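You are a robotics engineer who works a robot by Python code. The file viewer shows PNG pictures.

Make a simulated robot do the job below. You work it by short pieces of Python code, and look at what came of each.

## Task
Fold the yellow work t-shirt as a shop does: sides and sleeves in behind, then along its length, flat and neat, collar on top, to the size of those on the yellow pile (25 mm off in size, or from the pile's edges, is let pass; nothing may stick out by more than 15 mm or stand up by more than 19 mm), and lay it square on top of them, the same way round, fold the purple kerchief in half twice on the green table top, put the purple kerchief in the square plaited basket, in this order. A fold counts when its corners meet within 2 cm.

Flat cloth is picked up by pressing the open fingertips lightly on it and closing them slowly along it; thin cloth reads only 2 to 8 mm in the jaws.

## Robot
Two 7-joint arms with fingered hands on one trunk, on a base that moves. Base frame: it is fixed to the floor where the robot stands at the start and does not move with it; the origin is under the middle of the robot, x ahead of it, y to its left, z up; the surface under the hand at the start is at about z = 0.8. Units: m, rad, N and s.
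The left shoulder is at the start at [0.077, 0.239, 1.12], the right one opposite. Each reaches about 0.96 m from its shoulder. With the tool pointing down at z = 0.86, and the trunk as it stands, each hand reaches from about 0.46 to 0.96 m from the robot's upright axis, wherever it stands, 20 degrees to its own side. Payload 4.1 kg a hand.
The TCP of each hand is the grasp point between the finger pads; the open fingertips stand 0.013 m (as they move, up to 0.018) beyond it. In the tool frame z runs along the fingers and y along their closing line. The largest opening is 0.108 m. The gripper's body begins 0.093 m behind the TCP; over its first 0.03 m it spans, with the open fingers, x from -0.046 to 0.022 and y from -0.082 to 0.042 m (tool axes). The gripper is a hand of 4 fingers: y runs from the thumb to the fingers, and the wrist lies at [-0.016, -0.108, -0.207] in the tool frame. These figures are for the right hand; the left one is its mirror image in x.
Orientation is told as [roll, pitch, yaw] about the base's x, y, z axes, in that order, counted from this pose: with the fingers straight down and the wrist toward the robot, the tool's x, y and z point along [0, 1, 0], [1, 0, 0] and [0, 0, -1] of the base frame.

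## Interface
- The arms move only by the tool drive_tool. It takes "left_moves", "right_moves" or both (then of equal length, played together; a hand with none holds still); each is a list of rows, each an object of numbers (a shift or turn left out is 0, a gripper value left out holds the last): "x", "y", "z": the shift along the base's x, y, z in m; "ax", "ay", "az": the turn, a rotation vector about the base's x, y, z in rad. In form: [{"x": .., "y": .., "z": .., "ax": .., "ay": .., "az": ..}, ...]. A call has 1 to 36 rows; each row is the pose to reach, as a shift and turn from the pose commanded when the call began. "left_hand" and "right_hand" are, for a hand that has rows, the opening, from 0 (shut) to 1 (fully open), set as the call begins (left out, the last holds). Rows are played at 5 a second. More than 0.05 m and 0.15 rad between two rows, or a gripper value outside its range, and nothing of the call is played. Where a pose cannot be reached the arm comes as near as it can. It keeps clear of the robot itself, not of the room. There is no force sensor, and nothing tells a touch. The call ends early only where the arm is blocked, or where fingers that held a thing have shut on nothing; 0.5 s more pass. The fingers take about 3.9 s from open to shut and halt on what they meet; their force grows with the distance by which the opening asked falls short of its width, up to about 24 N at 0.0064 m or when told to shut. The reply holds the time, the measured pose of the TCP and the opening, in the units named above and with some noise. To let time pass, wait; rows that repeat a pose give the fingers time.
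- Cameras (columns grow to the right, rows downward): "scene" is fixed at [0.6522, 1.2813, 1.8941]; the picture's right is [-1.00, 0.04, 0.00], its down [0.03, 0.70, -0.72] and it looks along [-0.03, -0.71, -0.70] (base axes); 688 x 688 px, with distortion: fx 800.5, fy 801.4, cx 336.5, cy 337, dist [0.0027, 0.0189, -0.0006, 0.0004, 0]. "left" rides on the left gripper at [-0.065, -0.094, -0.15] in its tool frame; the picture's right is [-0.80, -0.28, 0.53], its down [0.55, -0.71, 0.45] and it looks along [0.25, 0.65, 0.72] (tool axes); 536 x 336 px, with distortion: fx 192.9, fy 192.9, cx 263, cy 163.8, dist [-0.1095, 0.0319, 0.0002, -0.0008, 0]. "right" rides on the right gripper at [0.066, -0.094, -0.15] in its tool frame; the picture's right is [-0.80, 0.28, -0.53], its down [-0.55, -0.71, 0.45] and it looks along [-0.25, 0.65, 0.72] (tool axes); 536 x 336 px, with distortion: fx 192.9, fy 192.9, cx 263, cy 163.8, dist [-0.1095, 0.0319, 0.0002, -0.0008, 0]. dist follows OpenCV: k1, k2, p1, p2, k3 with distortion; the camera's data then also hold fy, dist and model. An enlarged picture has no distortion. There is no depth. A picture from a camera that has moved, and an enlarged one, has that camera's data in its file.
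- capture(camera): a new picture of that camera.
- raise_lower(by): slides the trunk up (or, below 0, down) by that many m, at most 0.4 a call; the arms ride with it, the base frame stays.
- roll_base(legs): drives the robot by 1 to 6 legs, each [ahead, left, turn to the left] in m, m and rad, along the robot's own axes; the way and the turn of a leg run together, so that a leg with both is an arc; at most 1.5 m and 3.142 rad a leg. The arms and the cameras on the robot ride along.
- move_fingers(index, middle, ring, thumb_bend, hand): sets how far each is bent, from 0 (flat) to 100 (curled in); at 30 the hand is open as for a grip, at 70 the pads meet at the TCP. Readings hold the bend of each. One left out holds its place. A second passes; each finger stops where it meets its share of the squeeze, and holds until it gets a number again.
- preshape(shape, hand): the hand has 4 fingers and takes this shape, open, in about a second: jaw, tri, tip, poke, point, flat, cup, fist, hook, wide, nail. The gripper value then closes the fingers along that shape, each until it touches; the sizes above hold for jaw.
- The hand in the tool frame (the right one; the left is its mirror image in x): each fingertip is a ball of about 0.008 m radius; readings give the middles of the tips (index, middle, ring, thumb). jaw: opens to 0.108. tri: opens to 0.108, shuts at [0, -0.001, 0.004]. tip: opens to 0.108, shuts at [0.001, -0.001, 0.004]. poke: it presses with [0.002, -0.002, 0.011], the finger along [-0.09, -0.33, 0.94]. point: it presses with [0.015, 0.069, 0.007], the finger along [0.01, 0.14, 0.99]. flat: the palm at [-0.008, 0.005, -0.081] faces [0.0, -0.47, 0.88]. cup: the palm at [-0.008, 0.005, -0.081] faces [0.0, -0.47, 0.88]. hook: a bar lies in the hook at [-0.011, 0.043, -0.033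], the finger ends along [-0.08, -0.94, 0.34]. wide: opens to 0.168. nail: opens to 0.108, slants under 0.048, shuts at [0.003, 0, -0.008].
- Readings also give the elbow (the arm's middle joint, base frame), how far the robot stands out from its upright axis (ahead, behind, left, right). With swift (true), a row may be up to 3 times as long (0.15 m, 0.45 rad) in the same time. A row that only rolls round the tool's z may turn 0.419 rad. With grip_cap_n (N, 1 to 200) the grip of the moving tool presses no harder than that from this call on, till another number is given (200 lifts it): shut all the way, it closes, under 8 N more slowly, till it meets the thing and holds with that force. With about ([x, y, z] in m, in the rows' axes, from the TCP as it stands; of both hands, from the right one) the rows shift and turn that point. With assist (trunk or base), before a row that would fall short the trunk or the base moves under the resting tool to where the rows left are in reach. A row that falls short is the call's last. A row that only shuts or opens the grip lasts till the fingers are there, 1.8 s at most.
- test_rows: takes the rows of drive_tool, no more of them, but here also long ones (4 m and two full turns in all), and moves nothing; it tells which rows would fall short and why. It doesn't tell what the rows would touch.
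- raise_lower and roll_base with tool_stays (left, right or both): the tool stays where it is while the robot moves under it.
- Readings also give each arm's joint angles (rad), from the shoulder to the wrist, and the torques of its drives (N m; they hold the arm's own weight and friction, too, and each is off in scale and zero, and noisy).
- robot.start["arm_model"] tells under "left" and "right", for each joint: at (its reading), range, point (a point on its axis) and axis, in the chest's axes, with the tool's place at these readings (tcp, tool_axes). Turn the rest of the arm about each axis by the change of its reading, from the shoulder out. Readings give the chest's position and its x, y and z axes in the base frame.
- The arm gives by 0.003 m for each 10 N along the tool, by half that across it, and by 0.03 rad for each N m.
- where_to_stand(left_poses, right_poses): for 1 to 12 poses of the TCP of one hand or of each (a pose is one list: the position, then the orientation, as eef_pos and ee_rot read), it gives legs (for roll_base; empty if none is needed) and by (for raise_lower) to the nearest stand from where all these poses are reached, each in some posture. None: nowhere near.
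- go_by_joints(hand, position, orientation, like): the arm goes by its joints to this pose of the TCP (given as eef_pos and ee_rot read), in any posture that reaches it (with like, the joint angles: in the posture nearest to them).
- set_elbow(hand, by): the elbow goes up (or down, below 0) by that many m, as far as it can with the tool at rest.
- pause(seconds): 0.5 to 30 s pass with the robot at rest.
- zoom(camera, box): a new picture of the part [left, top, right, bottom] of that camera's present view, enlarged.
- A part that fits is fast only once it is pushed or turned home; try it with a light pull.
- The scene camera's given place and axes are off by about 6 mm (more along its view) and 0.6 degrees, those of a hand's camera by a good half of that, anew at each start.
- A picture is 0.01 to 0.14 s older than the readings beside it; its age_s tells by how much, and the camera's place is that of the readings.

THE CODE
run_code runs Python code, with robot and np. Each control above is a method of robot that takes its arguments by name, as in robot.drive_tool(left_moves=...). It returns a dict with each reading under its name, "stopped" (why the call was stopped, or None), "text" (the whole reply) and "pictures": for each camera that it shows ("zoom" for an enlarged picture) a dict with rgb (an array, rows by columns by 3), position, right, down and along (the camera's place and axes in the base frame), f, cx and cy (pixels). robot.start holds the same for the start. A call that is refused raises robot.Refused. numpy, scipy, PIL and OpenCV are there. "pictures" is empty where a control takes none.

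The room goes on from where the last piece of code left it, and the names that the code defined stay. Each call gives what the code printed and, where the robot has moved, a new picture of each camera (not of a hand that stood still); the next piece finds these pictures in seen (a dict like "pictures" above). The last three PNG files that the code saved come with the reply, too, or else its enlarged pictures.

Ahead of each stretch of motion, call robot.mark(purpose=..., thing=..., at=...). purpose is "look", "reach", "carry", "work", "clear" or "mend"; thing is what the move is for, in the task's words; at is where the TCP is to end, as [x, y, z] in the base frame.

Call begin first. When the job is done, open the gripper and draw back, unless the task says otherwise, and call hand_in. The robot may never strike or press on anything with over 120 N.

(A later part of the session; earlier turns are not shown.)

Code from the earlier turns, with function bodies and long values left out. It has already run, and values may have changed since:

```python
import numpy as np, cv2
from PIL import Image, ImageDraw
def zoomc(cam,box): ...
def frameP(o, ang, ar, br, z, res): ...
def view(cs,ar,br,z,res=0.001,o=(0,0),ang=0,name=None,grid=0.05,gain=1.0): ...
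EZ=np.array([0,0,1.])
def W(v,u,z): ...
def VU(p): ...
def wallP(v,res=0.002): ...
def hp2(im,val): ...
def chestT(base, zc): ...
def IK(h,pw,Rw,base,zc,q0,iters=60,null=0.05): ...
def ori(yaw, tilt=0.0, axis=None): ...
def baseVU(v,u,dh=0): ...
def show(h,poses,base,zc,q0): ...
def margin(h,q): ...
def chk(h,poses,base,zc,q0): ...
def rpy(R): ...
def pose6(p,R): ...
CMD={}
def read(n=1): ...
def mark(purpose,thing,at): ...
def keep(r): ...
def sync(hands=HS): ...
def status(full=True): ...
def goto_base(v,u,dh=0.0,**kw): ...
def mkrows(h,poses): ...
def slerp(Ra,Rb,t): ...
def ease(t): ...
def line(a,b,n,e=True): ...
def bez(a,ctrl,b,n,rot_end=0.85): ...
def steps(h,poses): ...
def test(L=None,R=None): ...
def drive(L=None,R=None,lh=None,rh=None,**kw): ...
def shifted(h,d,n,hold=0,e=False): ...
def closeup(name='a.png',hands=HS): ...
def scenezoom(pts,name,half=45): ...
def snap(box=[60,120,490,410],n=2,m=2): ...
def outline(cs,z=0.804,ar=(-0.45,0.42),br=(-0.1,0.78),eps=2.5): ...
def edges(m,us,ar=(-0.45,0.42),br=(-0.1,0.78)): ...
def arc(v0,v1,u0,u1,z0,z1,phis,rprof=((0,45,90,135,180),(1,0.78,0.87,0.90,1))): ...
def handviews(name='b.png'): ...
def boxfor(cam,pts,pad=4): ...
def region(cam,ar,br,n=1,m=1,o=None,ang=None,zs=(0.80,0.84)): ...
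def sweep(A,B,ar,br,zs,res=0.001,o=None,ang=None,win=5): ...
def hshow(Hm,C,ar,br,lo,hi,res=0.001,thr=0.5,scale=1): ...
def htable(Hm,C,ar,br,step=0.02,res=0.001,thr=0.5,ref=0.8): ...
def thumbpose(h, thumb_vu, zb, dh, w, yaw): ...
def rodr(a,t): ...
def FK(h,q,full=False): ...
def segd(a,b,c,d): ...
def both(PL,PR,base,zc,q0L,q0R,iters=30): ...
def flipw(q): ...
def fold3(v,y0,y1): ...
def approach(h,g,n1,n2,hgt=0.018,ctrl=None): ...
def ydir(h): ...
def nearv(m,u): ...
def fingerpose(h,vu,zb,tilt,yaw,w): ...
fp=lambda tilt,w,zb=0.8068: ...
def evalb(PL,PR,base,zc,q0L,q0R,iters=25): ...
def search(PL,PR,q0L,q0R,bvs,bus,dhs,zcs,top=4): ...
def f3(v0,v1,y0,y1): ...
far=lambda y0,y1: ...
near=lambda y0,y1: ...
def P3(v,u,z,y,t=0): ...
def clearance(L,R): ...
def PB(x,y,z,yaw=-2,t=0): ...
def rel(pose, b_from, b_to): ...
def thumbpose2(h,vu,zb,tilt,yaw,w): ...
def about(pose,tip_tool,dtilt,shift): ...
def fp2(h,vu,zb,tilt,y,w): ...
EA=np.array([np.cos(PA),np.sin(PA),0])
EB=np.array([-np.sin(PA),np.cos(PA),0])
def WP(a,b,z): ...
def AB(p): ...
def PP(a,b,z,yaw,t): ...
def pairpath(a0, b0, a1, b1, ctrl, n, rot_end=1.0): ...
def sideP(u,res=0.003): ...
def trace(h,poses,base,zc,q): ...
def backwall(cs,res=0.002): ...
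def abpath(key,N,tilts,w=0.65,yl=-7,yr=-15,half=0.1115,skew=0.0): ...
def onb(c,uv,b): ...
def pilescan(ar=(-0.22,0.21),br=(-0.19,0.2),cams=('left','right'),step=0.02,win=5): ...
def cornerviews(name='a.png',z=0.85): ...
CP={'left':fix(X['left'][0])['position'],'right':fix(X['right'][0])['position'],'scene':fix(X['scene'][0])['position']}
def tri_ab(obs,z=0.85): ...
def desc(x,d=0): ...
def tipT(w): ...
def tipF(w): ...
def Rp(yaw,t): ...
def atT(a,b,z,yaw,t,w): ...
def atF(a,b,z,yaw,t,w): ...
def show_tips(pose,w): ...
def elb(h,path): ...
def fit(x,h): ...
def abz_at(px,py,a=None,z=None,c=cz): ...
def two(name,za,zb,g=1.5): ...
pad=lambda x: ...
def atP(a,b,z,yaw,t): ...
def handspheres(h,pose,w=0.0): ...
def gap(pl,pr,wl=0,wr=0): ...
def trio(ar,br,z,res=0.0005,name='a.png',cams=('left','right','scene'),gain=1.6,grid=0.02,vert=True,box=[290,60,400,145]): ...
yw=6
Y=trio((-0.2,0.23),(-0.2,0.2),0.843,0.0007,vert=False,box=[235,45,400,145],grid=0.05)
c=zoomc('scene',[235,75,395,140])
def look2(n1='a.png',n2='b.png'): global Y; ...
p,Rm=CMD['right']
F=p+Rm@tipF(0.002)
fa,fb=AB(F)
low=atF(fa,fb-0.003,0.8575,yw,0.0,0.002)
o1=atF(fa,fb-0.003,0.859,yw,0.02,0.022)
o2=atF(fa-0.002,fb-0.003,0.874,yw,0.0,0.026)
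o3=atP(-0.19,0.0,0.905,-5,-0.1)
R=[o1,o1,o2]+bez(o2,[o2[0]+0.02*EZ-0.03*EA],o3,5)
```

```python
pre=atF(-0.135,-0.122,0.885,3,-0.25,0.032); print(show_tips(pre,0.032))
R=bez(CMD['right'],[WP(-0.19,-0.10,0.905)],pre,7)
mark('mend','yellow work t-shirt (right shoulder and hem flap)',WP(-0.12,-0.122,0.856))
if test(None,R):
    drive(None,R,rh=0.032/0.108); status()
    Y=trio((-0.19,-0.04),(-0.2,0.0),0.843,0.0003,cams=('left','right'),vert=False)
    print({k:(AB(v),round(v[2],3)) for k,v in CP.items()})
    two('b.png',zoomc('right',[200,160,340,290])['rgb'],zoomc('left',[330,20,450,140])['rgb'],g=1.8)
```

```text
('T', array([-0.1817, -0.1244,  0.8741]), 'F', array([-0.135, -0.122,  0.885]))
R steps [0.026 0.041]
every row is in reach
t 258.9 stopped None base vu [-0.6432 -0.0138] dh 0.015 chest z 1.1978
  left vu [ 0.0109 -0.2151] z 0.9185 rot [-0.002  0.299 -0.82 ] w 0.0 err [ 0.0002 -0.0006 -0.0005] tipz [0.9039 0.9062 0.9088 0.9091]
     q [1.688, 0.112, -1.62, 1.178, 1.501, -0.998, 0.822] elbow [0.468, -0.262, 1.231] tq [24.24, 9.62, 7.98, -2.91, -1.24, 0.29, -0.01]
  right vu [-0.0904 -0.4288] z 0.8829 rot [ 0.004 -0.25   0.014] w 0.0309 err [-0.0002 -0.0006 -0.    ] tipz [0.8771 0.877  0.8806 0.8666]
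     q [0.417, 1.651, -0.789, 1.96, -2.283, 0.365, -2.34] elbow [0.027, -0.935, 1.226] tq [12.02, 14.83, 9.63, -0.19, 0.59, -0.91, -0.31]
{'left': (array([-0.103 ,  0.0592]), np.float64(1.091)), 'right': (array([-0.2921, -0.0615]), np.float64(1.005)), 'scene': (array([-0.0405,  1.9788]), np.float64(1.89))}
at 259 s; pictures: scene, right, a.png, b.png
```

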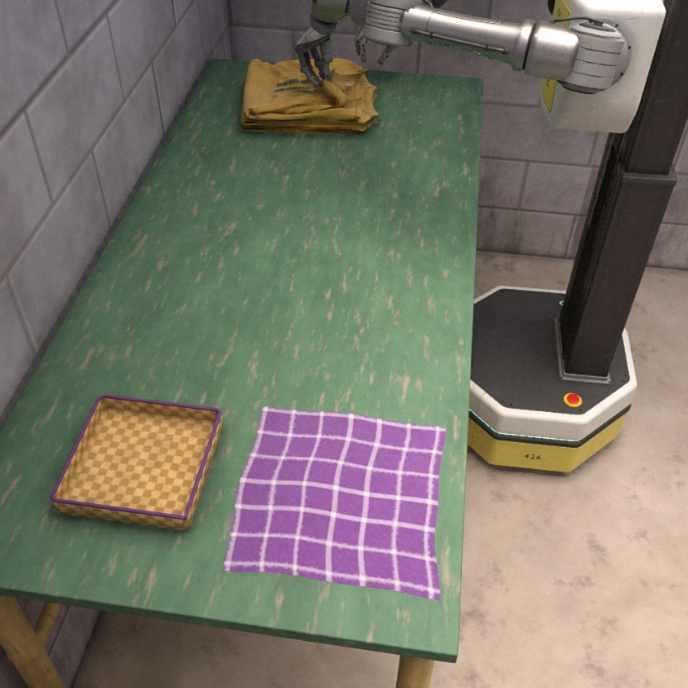

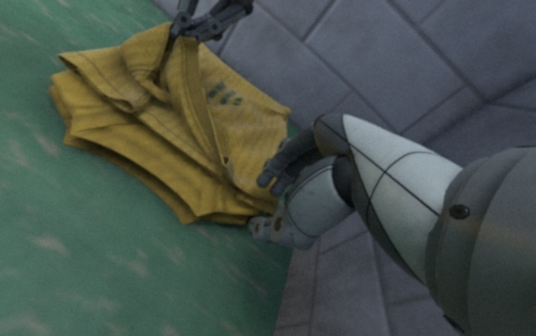

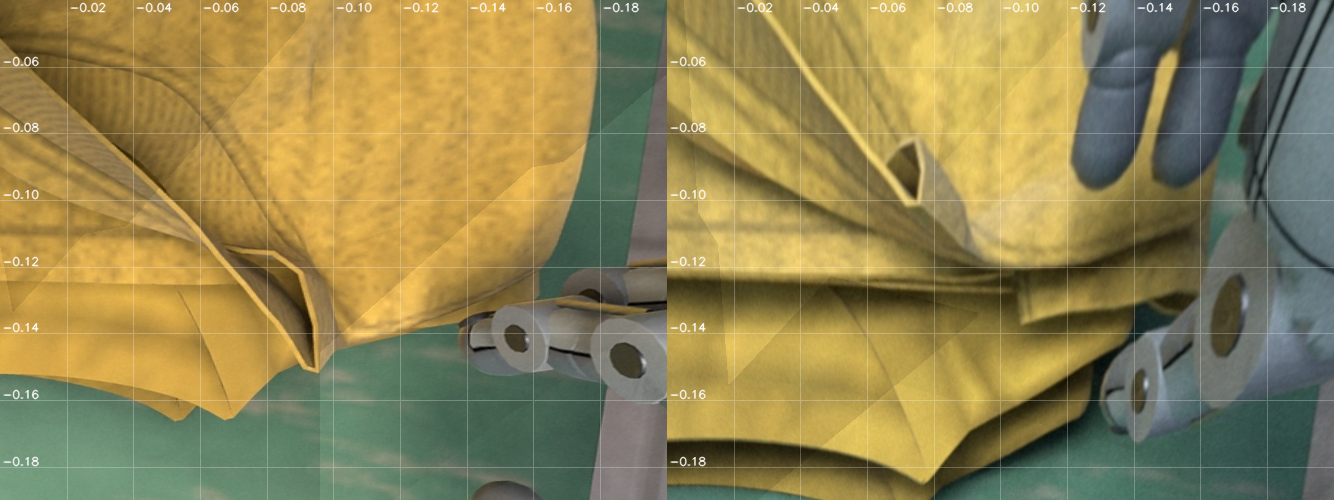

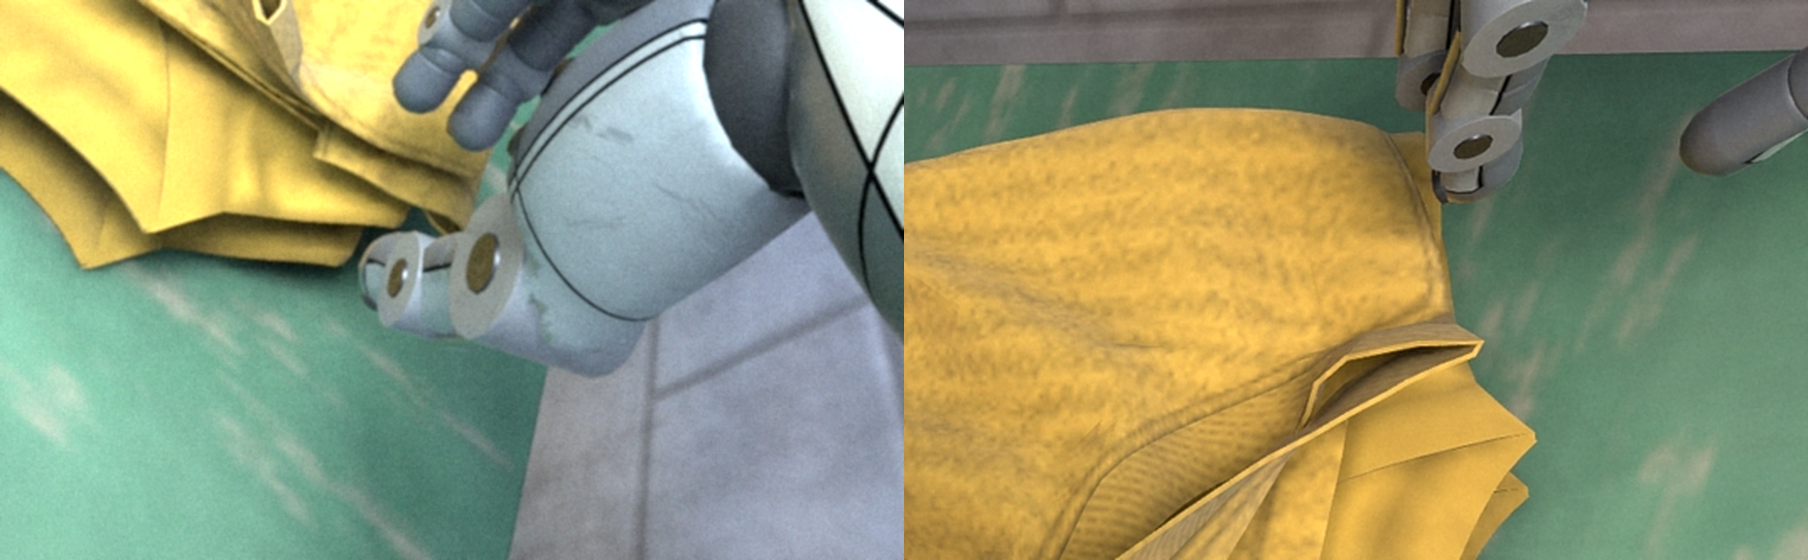

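```python
w0=0.031; yw=4
gp=atF(-0.111,-0.122,0.8550,yw,-0.12,w0); print(show_tips(gp,w0))
R=bez(CMD['right'],[gp[0]+0.028*EZ,gp[0]+0.010*EZ],gp,7,0.7)
if test(None,R):
    drive(None,R); status(False)
    two('b.png',zoomc('right',[200,160,340,290])['rgb'],zoomc('left',[330,20,450,140])['rgb'],g=1.8)
```

```text
('T', array([-0.1577, -0.1253,  0.8504]), 'F', array([-0.111, -0.122,  0.855]))
R steps [0.007 0.032]
every row is in reach
t 260.8 stopped None base vu [-0.6433 -0.0138] dh 0.015 chest z 1.1979
  left vu [ 0.0109 -0.215 ] z 0.9186 rot [-0.002  0.297 -0.82 ] w 0.0 err [ 0.0002 -0.0005 -0.0004] tipz [0.9041 0.9063 0.9089 0.9092]
  right vu [-0.0668 -0.425 ] z 0.8564 rot [ 0.    -0.124  0.035] w 0.0312 err [-0.0007 -0.      0.0002] tipz [0.8479 0.8475 0.8512 0.8431]
at 261 s; pictures: scene, right, b.png
```

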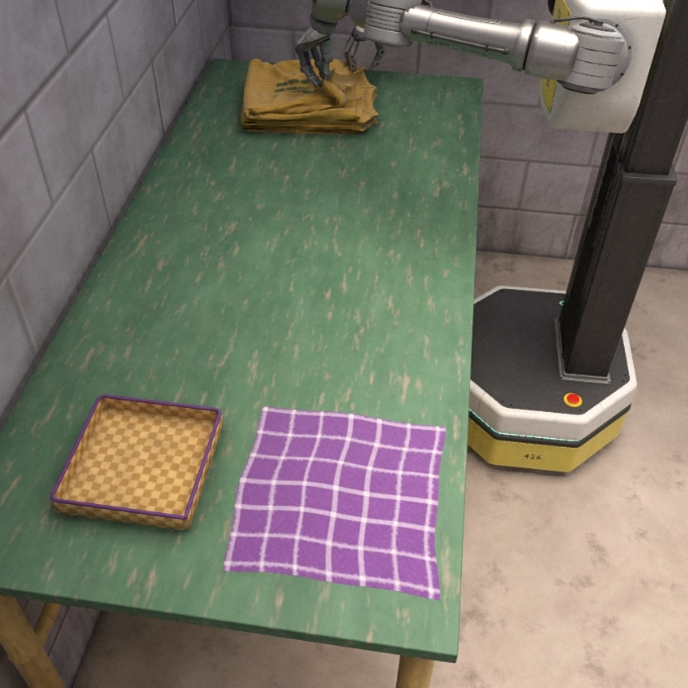

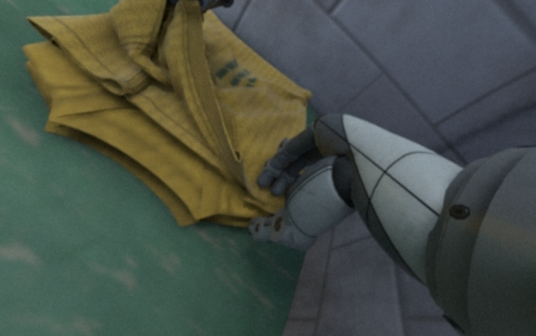

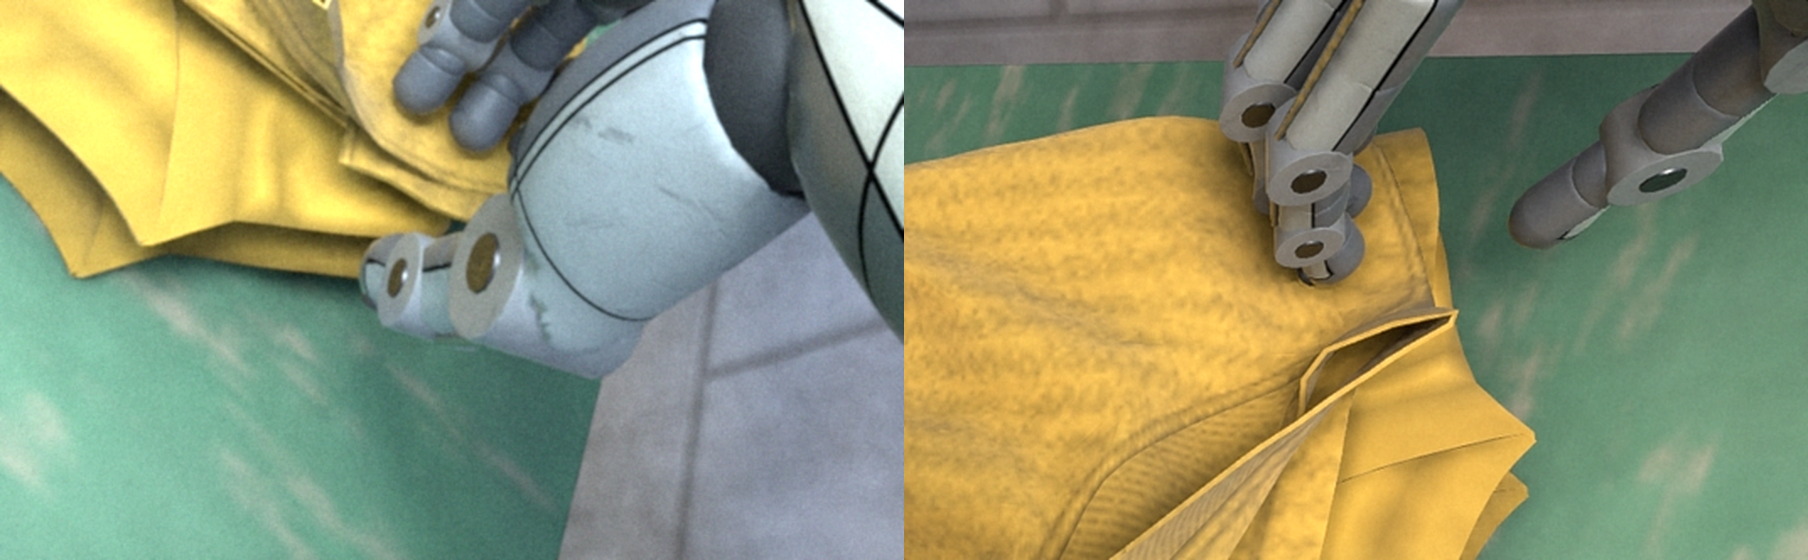

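```python
drive(None,[atF(-0.111,-0.122,0.8535,yw,-0.155,w0)]); status(False)
Rc=[]
for k in range(1,8):
    t=min(1,k/5.7); w=w0*(1-t)+0.004*t
    d=w+0.016; zt=0.8473+0.005*max(0,(t-0.55)/0.45); zf=0.8535+0.001*t
    Rc.append(atF(-0.111,-0.122,zf,yw,-np.arcsin((zf-zt+0.001)/d),w))
drive(None,Rc,rh=0.0); status(False)
zA=zoomc('right',[200,160,340,290])['rgb']; zB=zoomc('left',[330,20,450,140])['rgb']
p,Rm=CMD['right']; drive(None,line(CMD['right'],(p+0.014*EZ+0.008*EB,Rm),3)); status(False)
two('a.png',zA,zB,g=1.8)
two('b.png',zoomc('right',[200,160,340,290])['rgb'],zoomc('left',[330,20,450,140])['rgb'],g=1.8)
```

```text
t 261.5 stopped None base vu [-0.6433 -0.0138] dh 0.015 chest z 1.1979
  left vu [ 0.0108 -0.2152] z 0.9186 rot [-0.002  0.299 -0.82 ] w 0.0 err [-0.     -0.0007 -0.0004] tipz [0.904  0.9063 0.9089 0.9092]
  right vu [-0.0667 -0.4249] z 0.8551 rot [ 0.003 -0.157  0.035] w 0.0324 err [-0.0006 -0.      0.0013] tipz [0.8474 0.8469 0.8506 0.841 ]
t 263.5 stopped None base vu [-0.6432 -0.0138] dh 0.015 chest z 1.1978
  left vu [ 0.0108 -0.2149] z 0.9187 rot [-0.002  0.297 -0.82 ] w 0.0 err [ 0.0001 -0.0004 -0.0003] tipz [0.9042 0.9064 0.909  0.9093]
  right vu [-0.0535 -0.4221] z 0.8584 rot [ 0.005 -0.166  0.037] w 0.0 err [-0.0003 -0.0002  0.0016] tipz [0.8462 0.8461 0.8498 0.8448]
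t 264.6 stopped None base vu [-0.6433 -0.0138] dh 0.015 chest z 1.1978
  left vu [ 0.0111 -0.2147] z 0.9192 rot [-0.002  0.298 -0.82 ] w 0.0 err [ 0.0004 -0.0003  0.0002] tipz [0.9047 0.9069 0.9095 0.9098]
  right vu [-0.0548 -0.4144] z 0.8710 rot [ 0.005 -0.162  0.037] w 0.0 err [-0.0005 -0.0004  0.0002] tipz [0.859  0.8604 0.8624 0.8591]
at 265 s; pictures: scene, right, a.png, b.png
```

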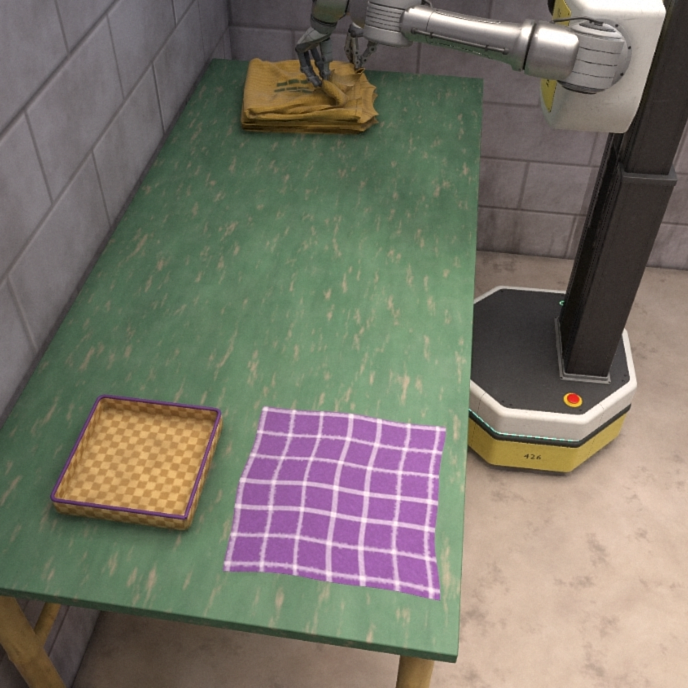

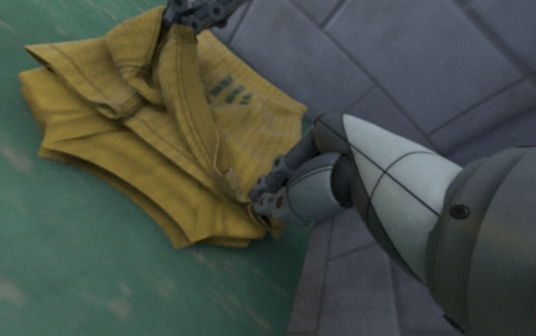

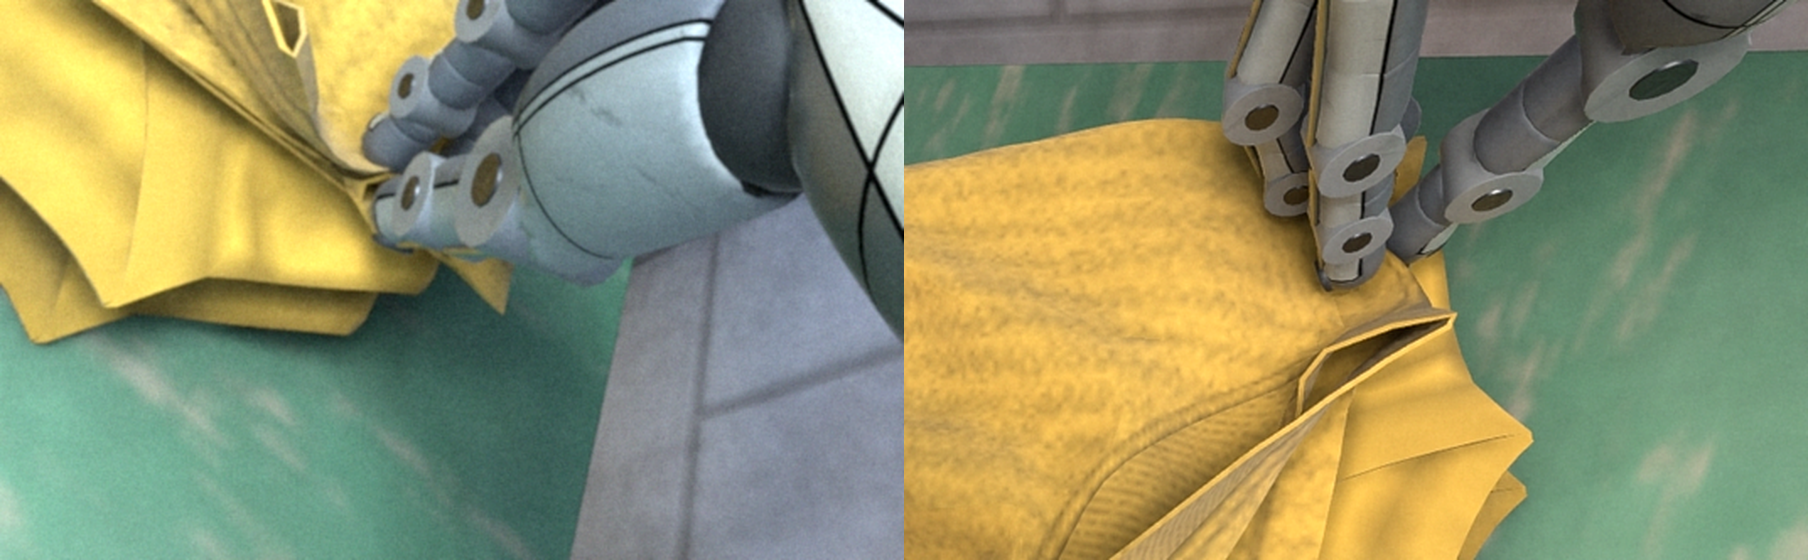

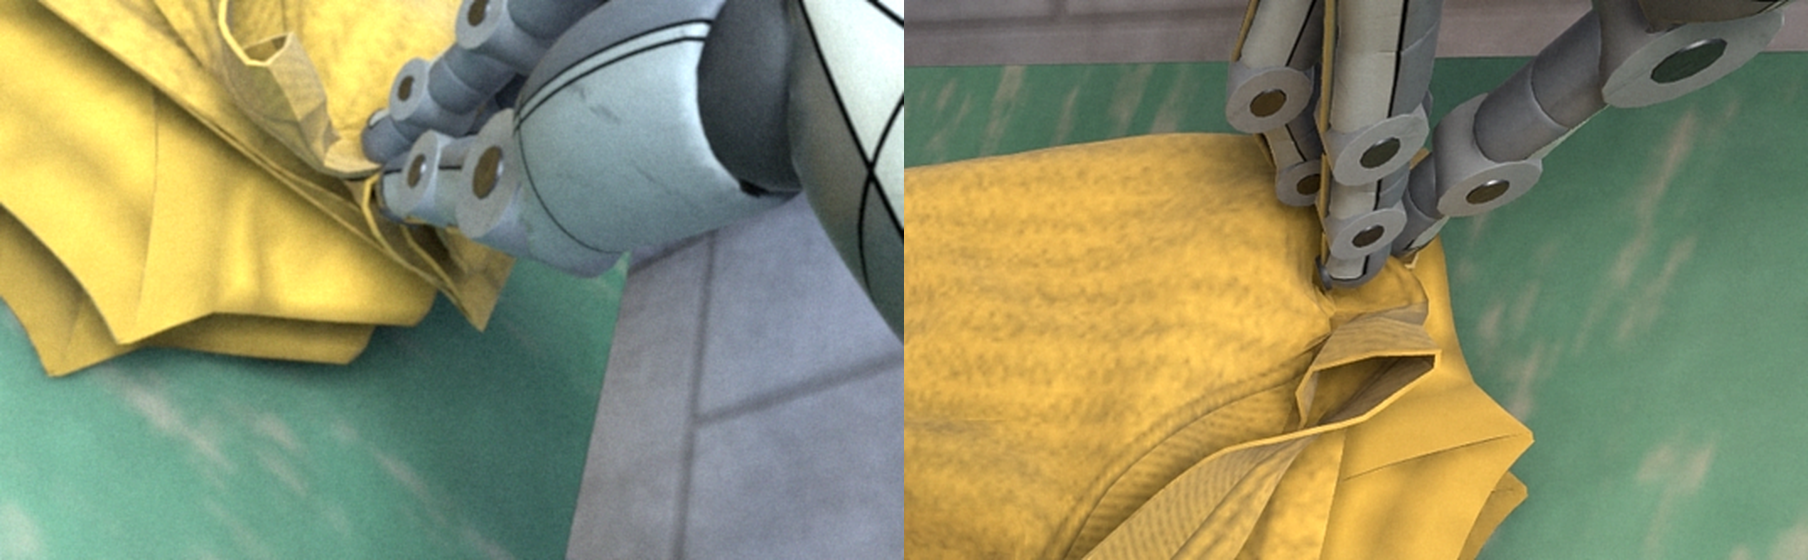

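```python
p,Rm=CMD['right']
R=bez(CMD['right'],[p+0.008*EZ+0.004*EB,p+0.006*EZ+0.022*EB-0.004*EA],(p-0.004*EZ+0.029*EB-0.006*EA,Rm),7)
print([gap(CMD['left'],b_)[0] for b_ in R])
drive(None,R); status(False)
Y=trio((-0.2,0.23),(-0.2,0.2),0.843,0.0007,vert=False,cams=('left','right'),grid=0.05)
two('b.png',zoomc('right',[170,150,340,290])['rgb'],zoomc('left',[310,20,450,160])['rgb'],g=1.8)
```

```text
[np.float64(0.144), np.float64(0.141), np.float64(0.137), np.float64(0.134), np.float64(0.13), np.float64(0.128), np.float64(0.127)]
t 266.5 stopped None base vu [-0.6432 -0.0138] dh 0.015 chest z 1.1978
  left vu [ 0.011  -0.2148] z 0.9191 rot [-0.002  0.298 -0.82 ] w 0.0 err [ 0.0003 -0.0004  0.0001] tipz [0.9046 0.9068 0.9094 0.9097]
  right vu [-0.0654 -0.3862] z 0.8667 rot [ 0.007 -0.164  0.037] w 0.0 err [-0.0005  0.0001 -0.0001] tipz [0.8547 0.8561 0.8581 0.8548]
at 267 s; pictures: scene, right, a.png, b.png
```

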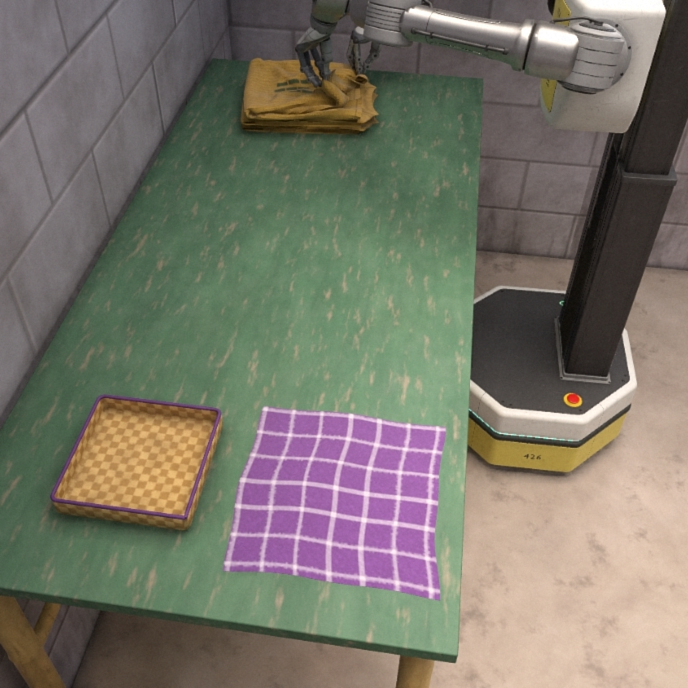

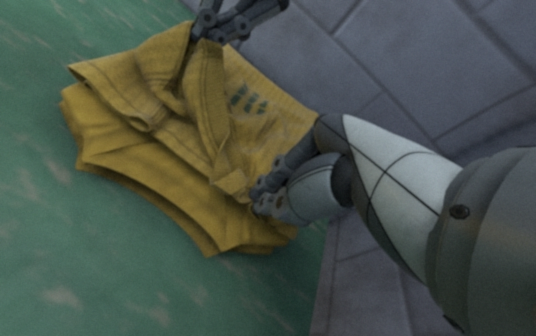

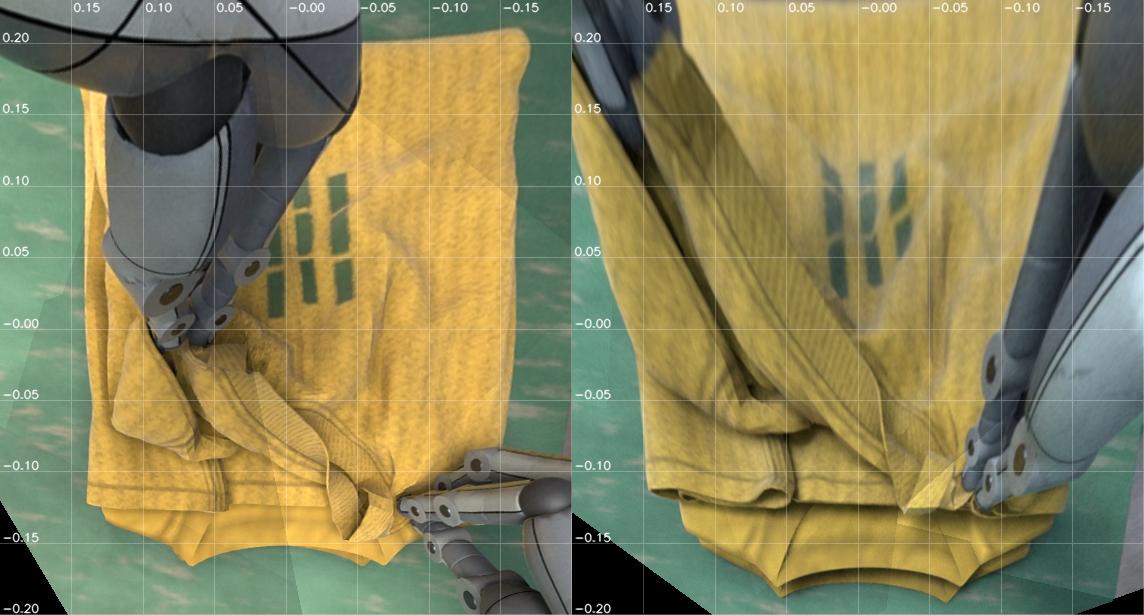

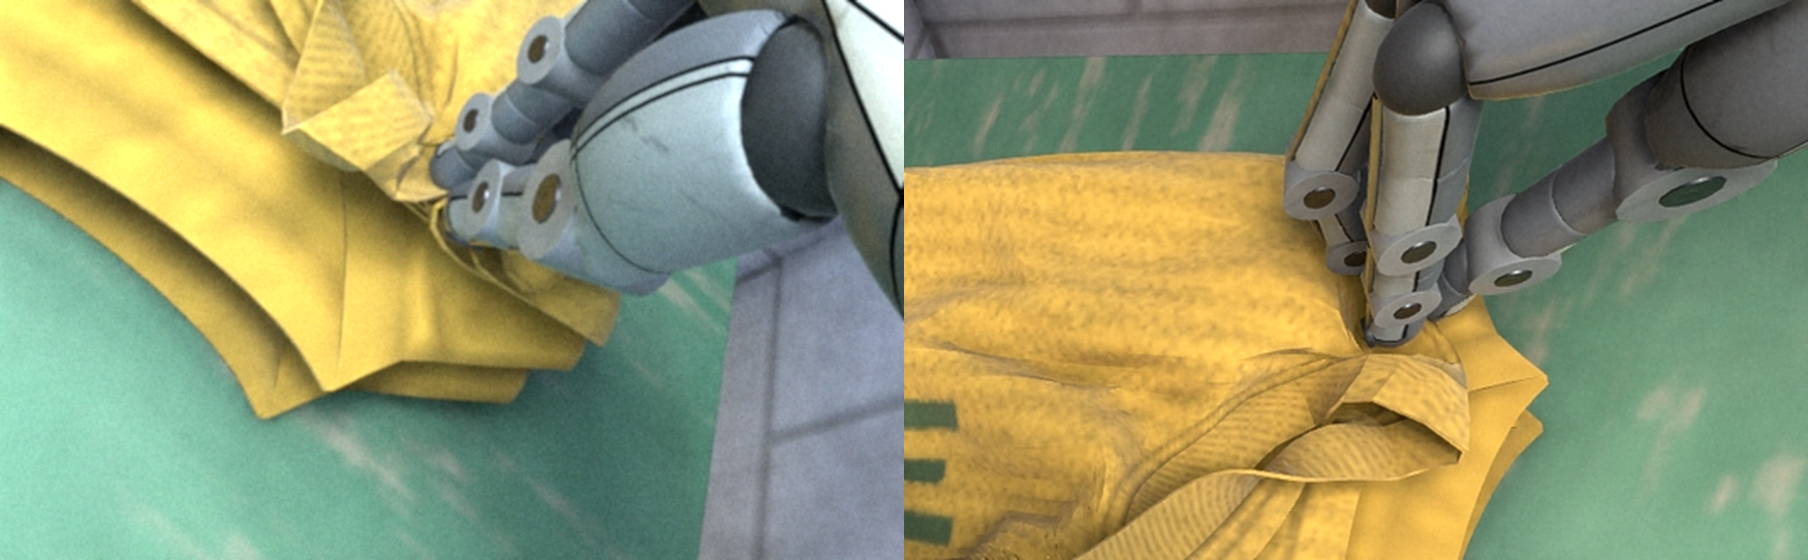

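```python
p,Rm=CMD['right']; F=p+Rm@tipF(0.004); fa,fb=AB(F); print(fa,fb,F[2])
finL=atP(-0.150,0.112,0.868,-23,-0.42)
L=bez(CMD['left'],[WP(-0.08,0.085,0.925),WP(-0.14,0.108,0.90)],finL,13,0.9)
lowR=atF(fa,fb,0.8605,yw,-0.10,0.004); opR=atF(fa,fb,0.8595,yw,0.0,0.026)
print([gap(a_,opR,0,0.026)[0] for a_ in L])
if test(L,[lowR]+[opR]*12):
    drive(L[:1],[lowR])
    drive(L[1:],[opR]*12,rh=0.026/0.108); status(False)
    Y=trio((-0.2,0.23),(-0.2,0.2),0.85,0.0007,vert=False,box=[235,45,400,145],grid=0.05)
    print({k:(AB(v),round(v[2],3)) for k,v in CP.items()})
    two('b.png',zoomc('right',[170,150,340,290])['rgb'],zoomc('scene',[300,55,400,140])['rgb'],g=1.8)
```

```text
-0.117 -0.08499999999999999 0.8645
[np.float64(0.121), np.float64(0.11), np.float64(0.097), np.float64(0.086), np.float64(0.078), np.float64(0.073), np.float64(0.074), np.float64(0.079), np.float64(0.086), np.float64(0.095), np.float64(0.102), np.float64(0.108), np.float64(0.111)]
L steps [0.015 0.083]
R steps [0.011 0.1  ]
every row is in reach
t 270.9 stopped None base vu [-0.6432 -0.0138] dh 0.015 chest z 1.1985
  left vu [-0.1189 -0.1946] z 0.8679 rot [ 0.    -0.415 -0.442] w 0.0 err [-0.0008  0.     -0.0001] tipz [0.8578 0.8579 0.8588 0.8545]
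  right vu [-0.0758 -0.3891] z 0.8635 rot [-0.002 -0.002  0.038] w 0.0279 err [-0.0008 -0.0004  0.    ] tipz [0.8511 0.8521 0.8555 0.8522]
{'left': (array([-0.3111,  0.1119]), np.float64(0.968)), 'right': (array([-0.2388, -0.0244]), np.float64(1.013)), 'scene': (array([-0.0405,  1.9788]), np.float64(1.89))}
at 271 s; pictures: scene, right, left, a.png, b.png
```

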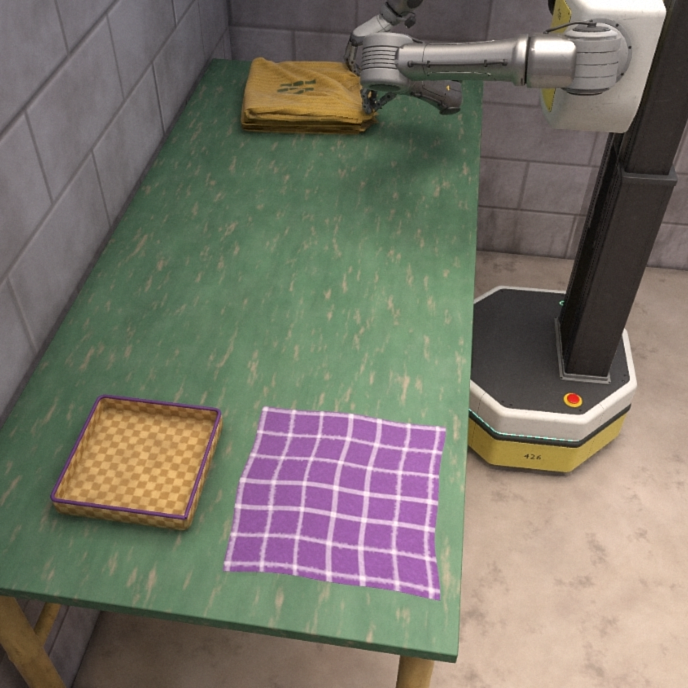

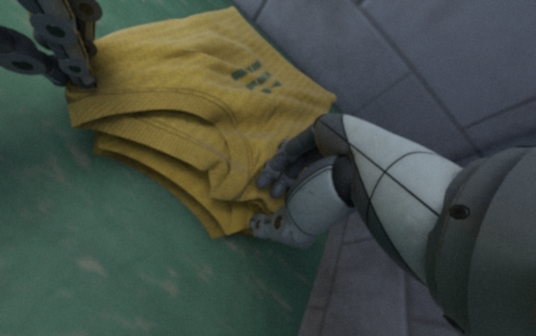

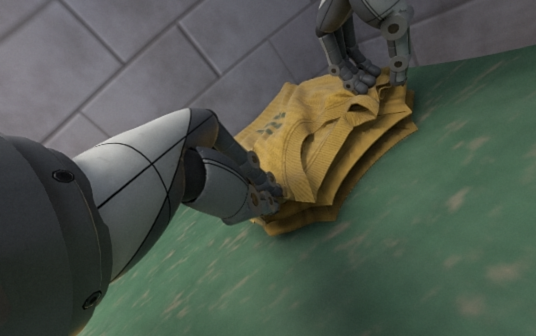

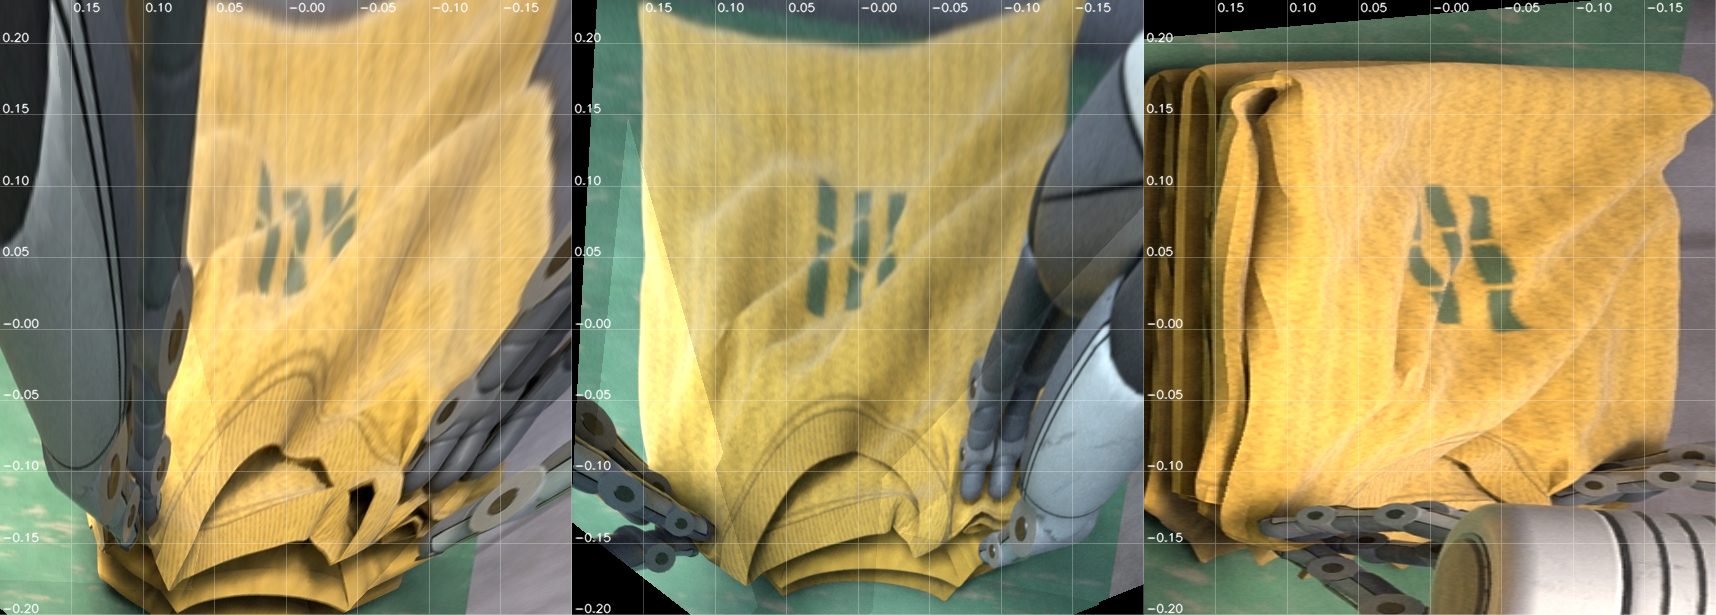

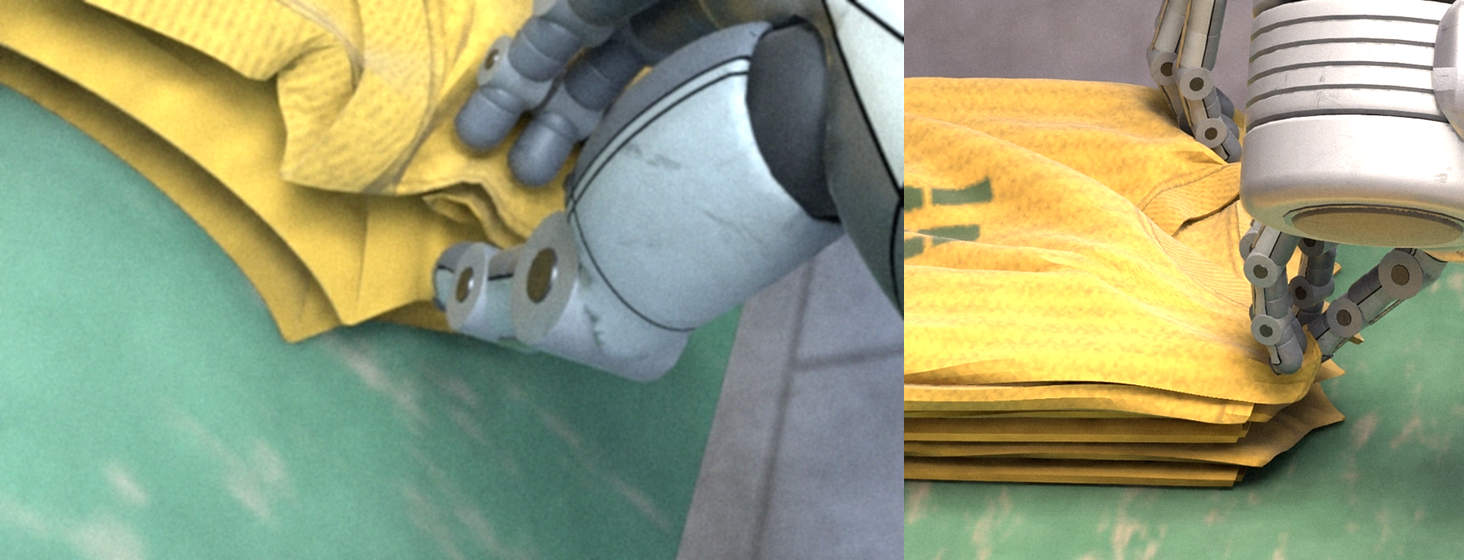

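```python
p,Rm=CMD['right']
def rlook(n='b.png'):
    global Y
    Y=trio((-0.19,-0.04),(-0.2,0.02),0.845,0.0003,cams=('left','right'),vert=False,name='a.png')
    two(n,zoomc('right',[170,150,340,290])['rgb'],zoomc('left',[320,50,430,160])['rgb'],g=1.8)
Y0=trio((-0.19,-0.04),(-0.2,0.02),0.845,0.0003,cams=('left','right'),vert=False,name='c.png')
drive(None,[(p+0.0015*EZ,Rm)]+line((p+0.0015*EZ,Rm),(p+0.0015*EZ-0.015*EB-0.006*EA,Rm),3)); status(False); rlook()
```

```text
t 272.2 stopped None base vu [-0.6433 -0.0138] dh 0.015 chest z 1.1985
  left vu [-0.1186 -0.1944] z 0.8682 rot [ 0.    -0.415 -0.442] w 0.0 err [-0.0005  0.0001  0.0002] tipz [0.8581 0.8582 0.8591 0.8548]
  right vu [-0.0791 -0.4041] z 0.8644 rot [-0.002 -0.002  0.038] w 0.0279 err [-0.0004  0.0003 -0.0006] tipz [0.852  0.853  0.8564 0.8531]
at 272 s; pictures: scene, right, c.png, a.png, b.png
```

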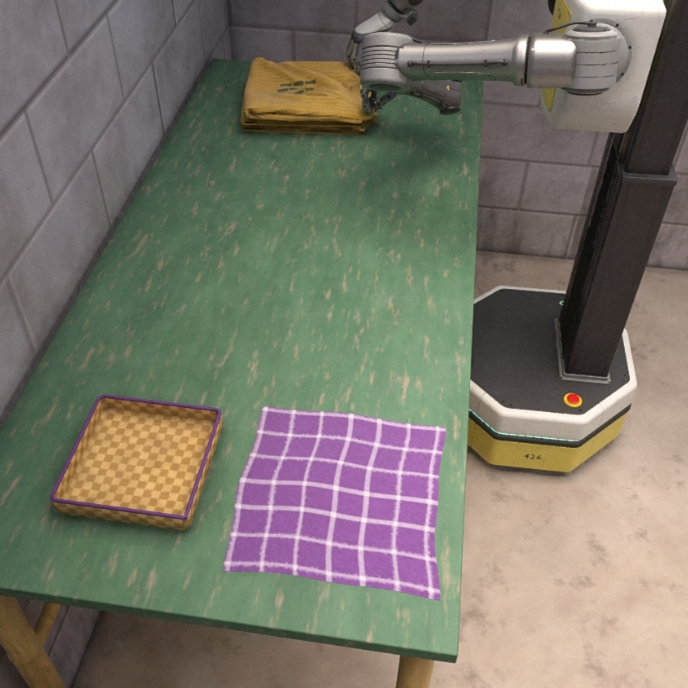

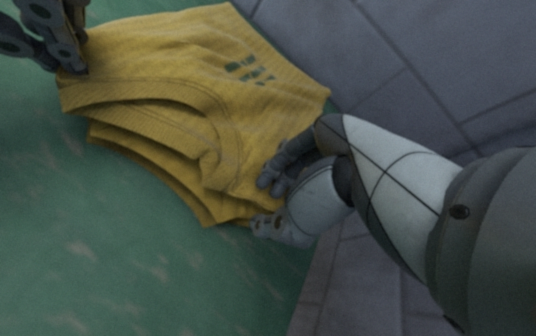

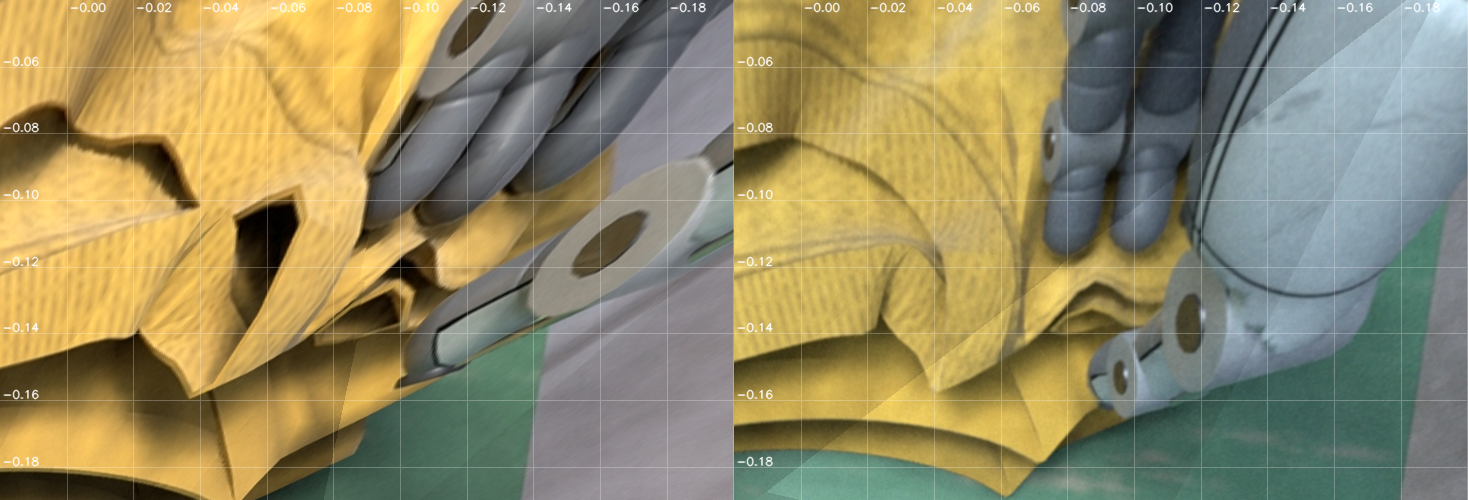

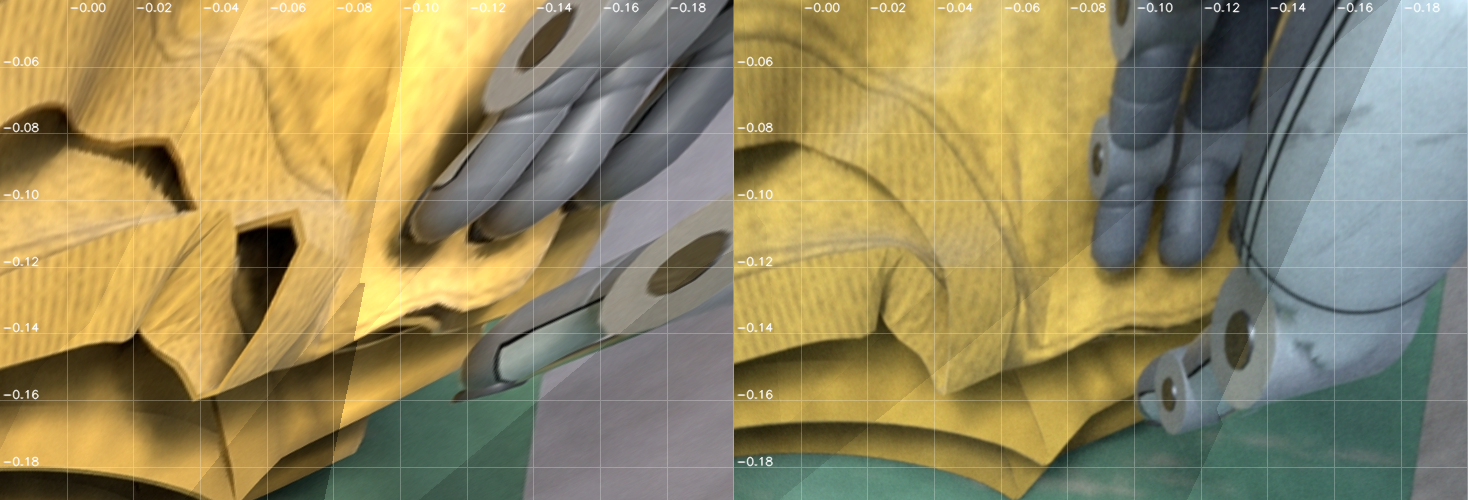

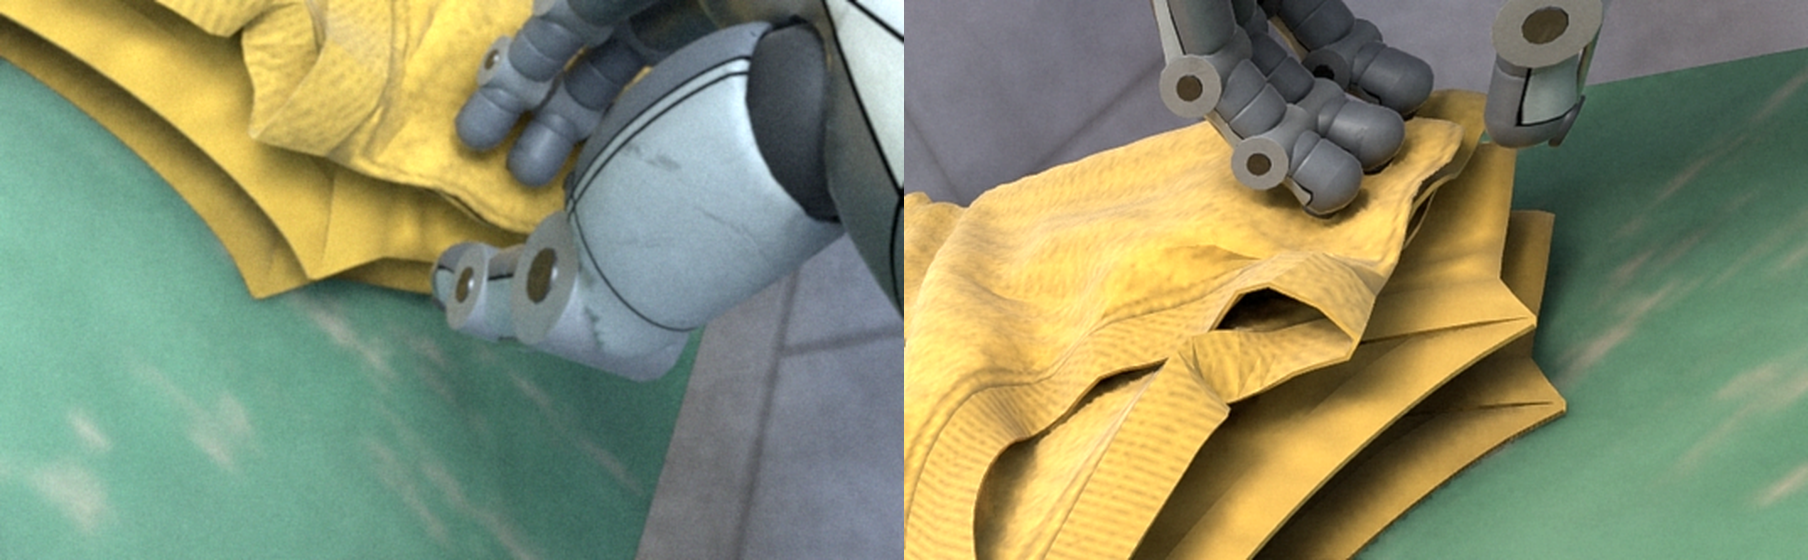

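```python
w0=0.030; yw=14
gp=atF(-0.127,-0.052,0.8535,yw,-0.10,w0); print(show_tips(gp,w0))
p,Rm=CMD['right']
R=bez(CMD['right'],[p+0.035*EZ,gp[0]+0.035*EZ,gp[0]+0.012*EZ],gp,9,0.8)
print([gap(CMD['left'],b_,0,w0)[0] for b_ in R])
Rc=[]
for k in range(1,8):
    t=min(1,k/5.7); w=w0*(1-t)+0.003*t
    d=w+0.016; zt=0.8482+0.005*max(0,(t-0.55)/0.45); zf=0.8535+0.002*t
    Rc.append(atF(-0.127,-0.052,zf,yw,-np.arcsin((zf-zt+0.0)/d),w))
if test(None,R+Rc):
    mark('mend','yellow work t-shirt (right end of the collar)',gp[0])
    drive(None,R,rh=w0/0.108); status(False); rlook()
```

```text
('T', array([-0.1715, -0.0631,  0.8499]), 'F', array([-0.127 , -0.052 ,  0.8535]))
[np.float64(0.126), np.float64(0.126), np.float64(0.122), np.float64(0.114), np.float64(0.105), np.float64(0.098), np.float64(0.094), np.float64(0.092), np.float64(0.09)]
R steps [0.01  0.037]
every row is in reach
t 274.5 stopped None base vu [-0.6433 -0.0138] dh 0.015 chest z 1.1985
  left vu [-0.1186 -0.1945] z 0.8681 rot [ 0.    -0.415 -0.442] w 0.0 err [-0.0005  0.      0.0001] tipz [0.858  0.8581 0.859  0.8547]
  right vu [-0.0915 -0.3624] z 0.8550 rot [ 0.005 -0.099  0.211] w 0.0309 err [-0.0005 -0.0004 -0.0002] tipz [0.8462 0.8458 0.8491 0.8414]
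at 275 s; pictures: scene, right, a.png, b.png
```

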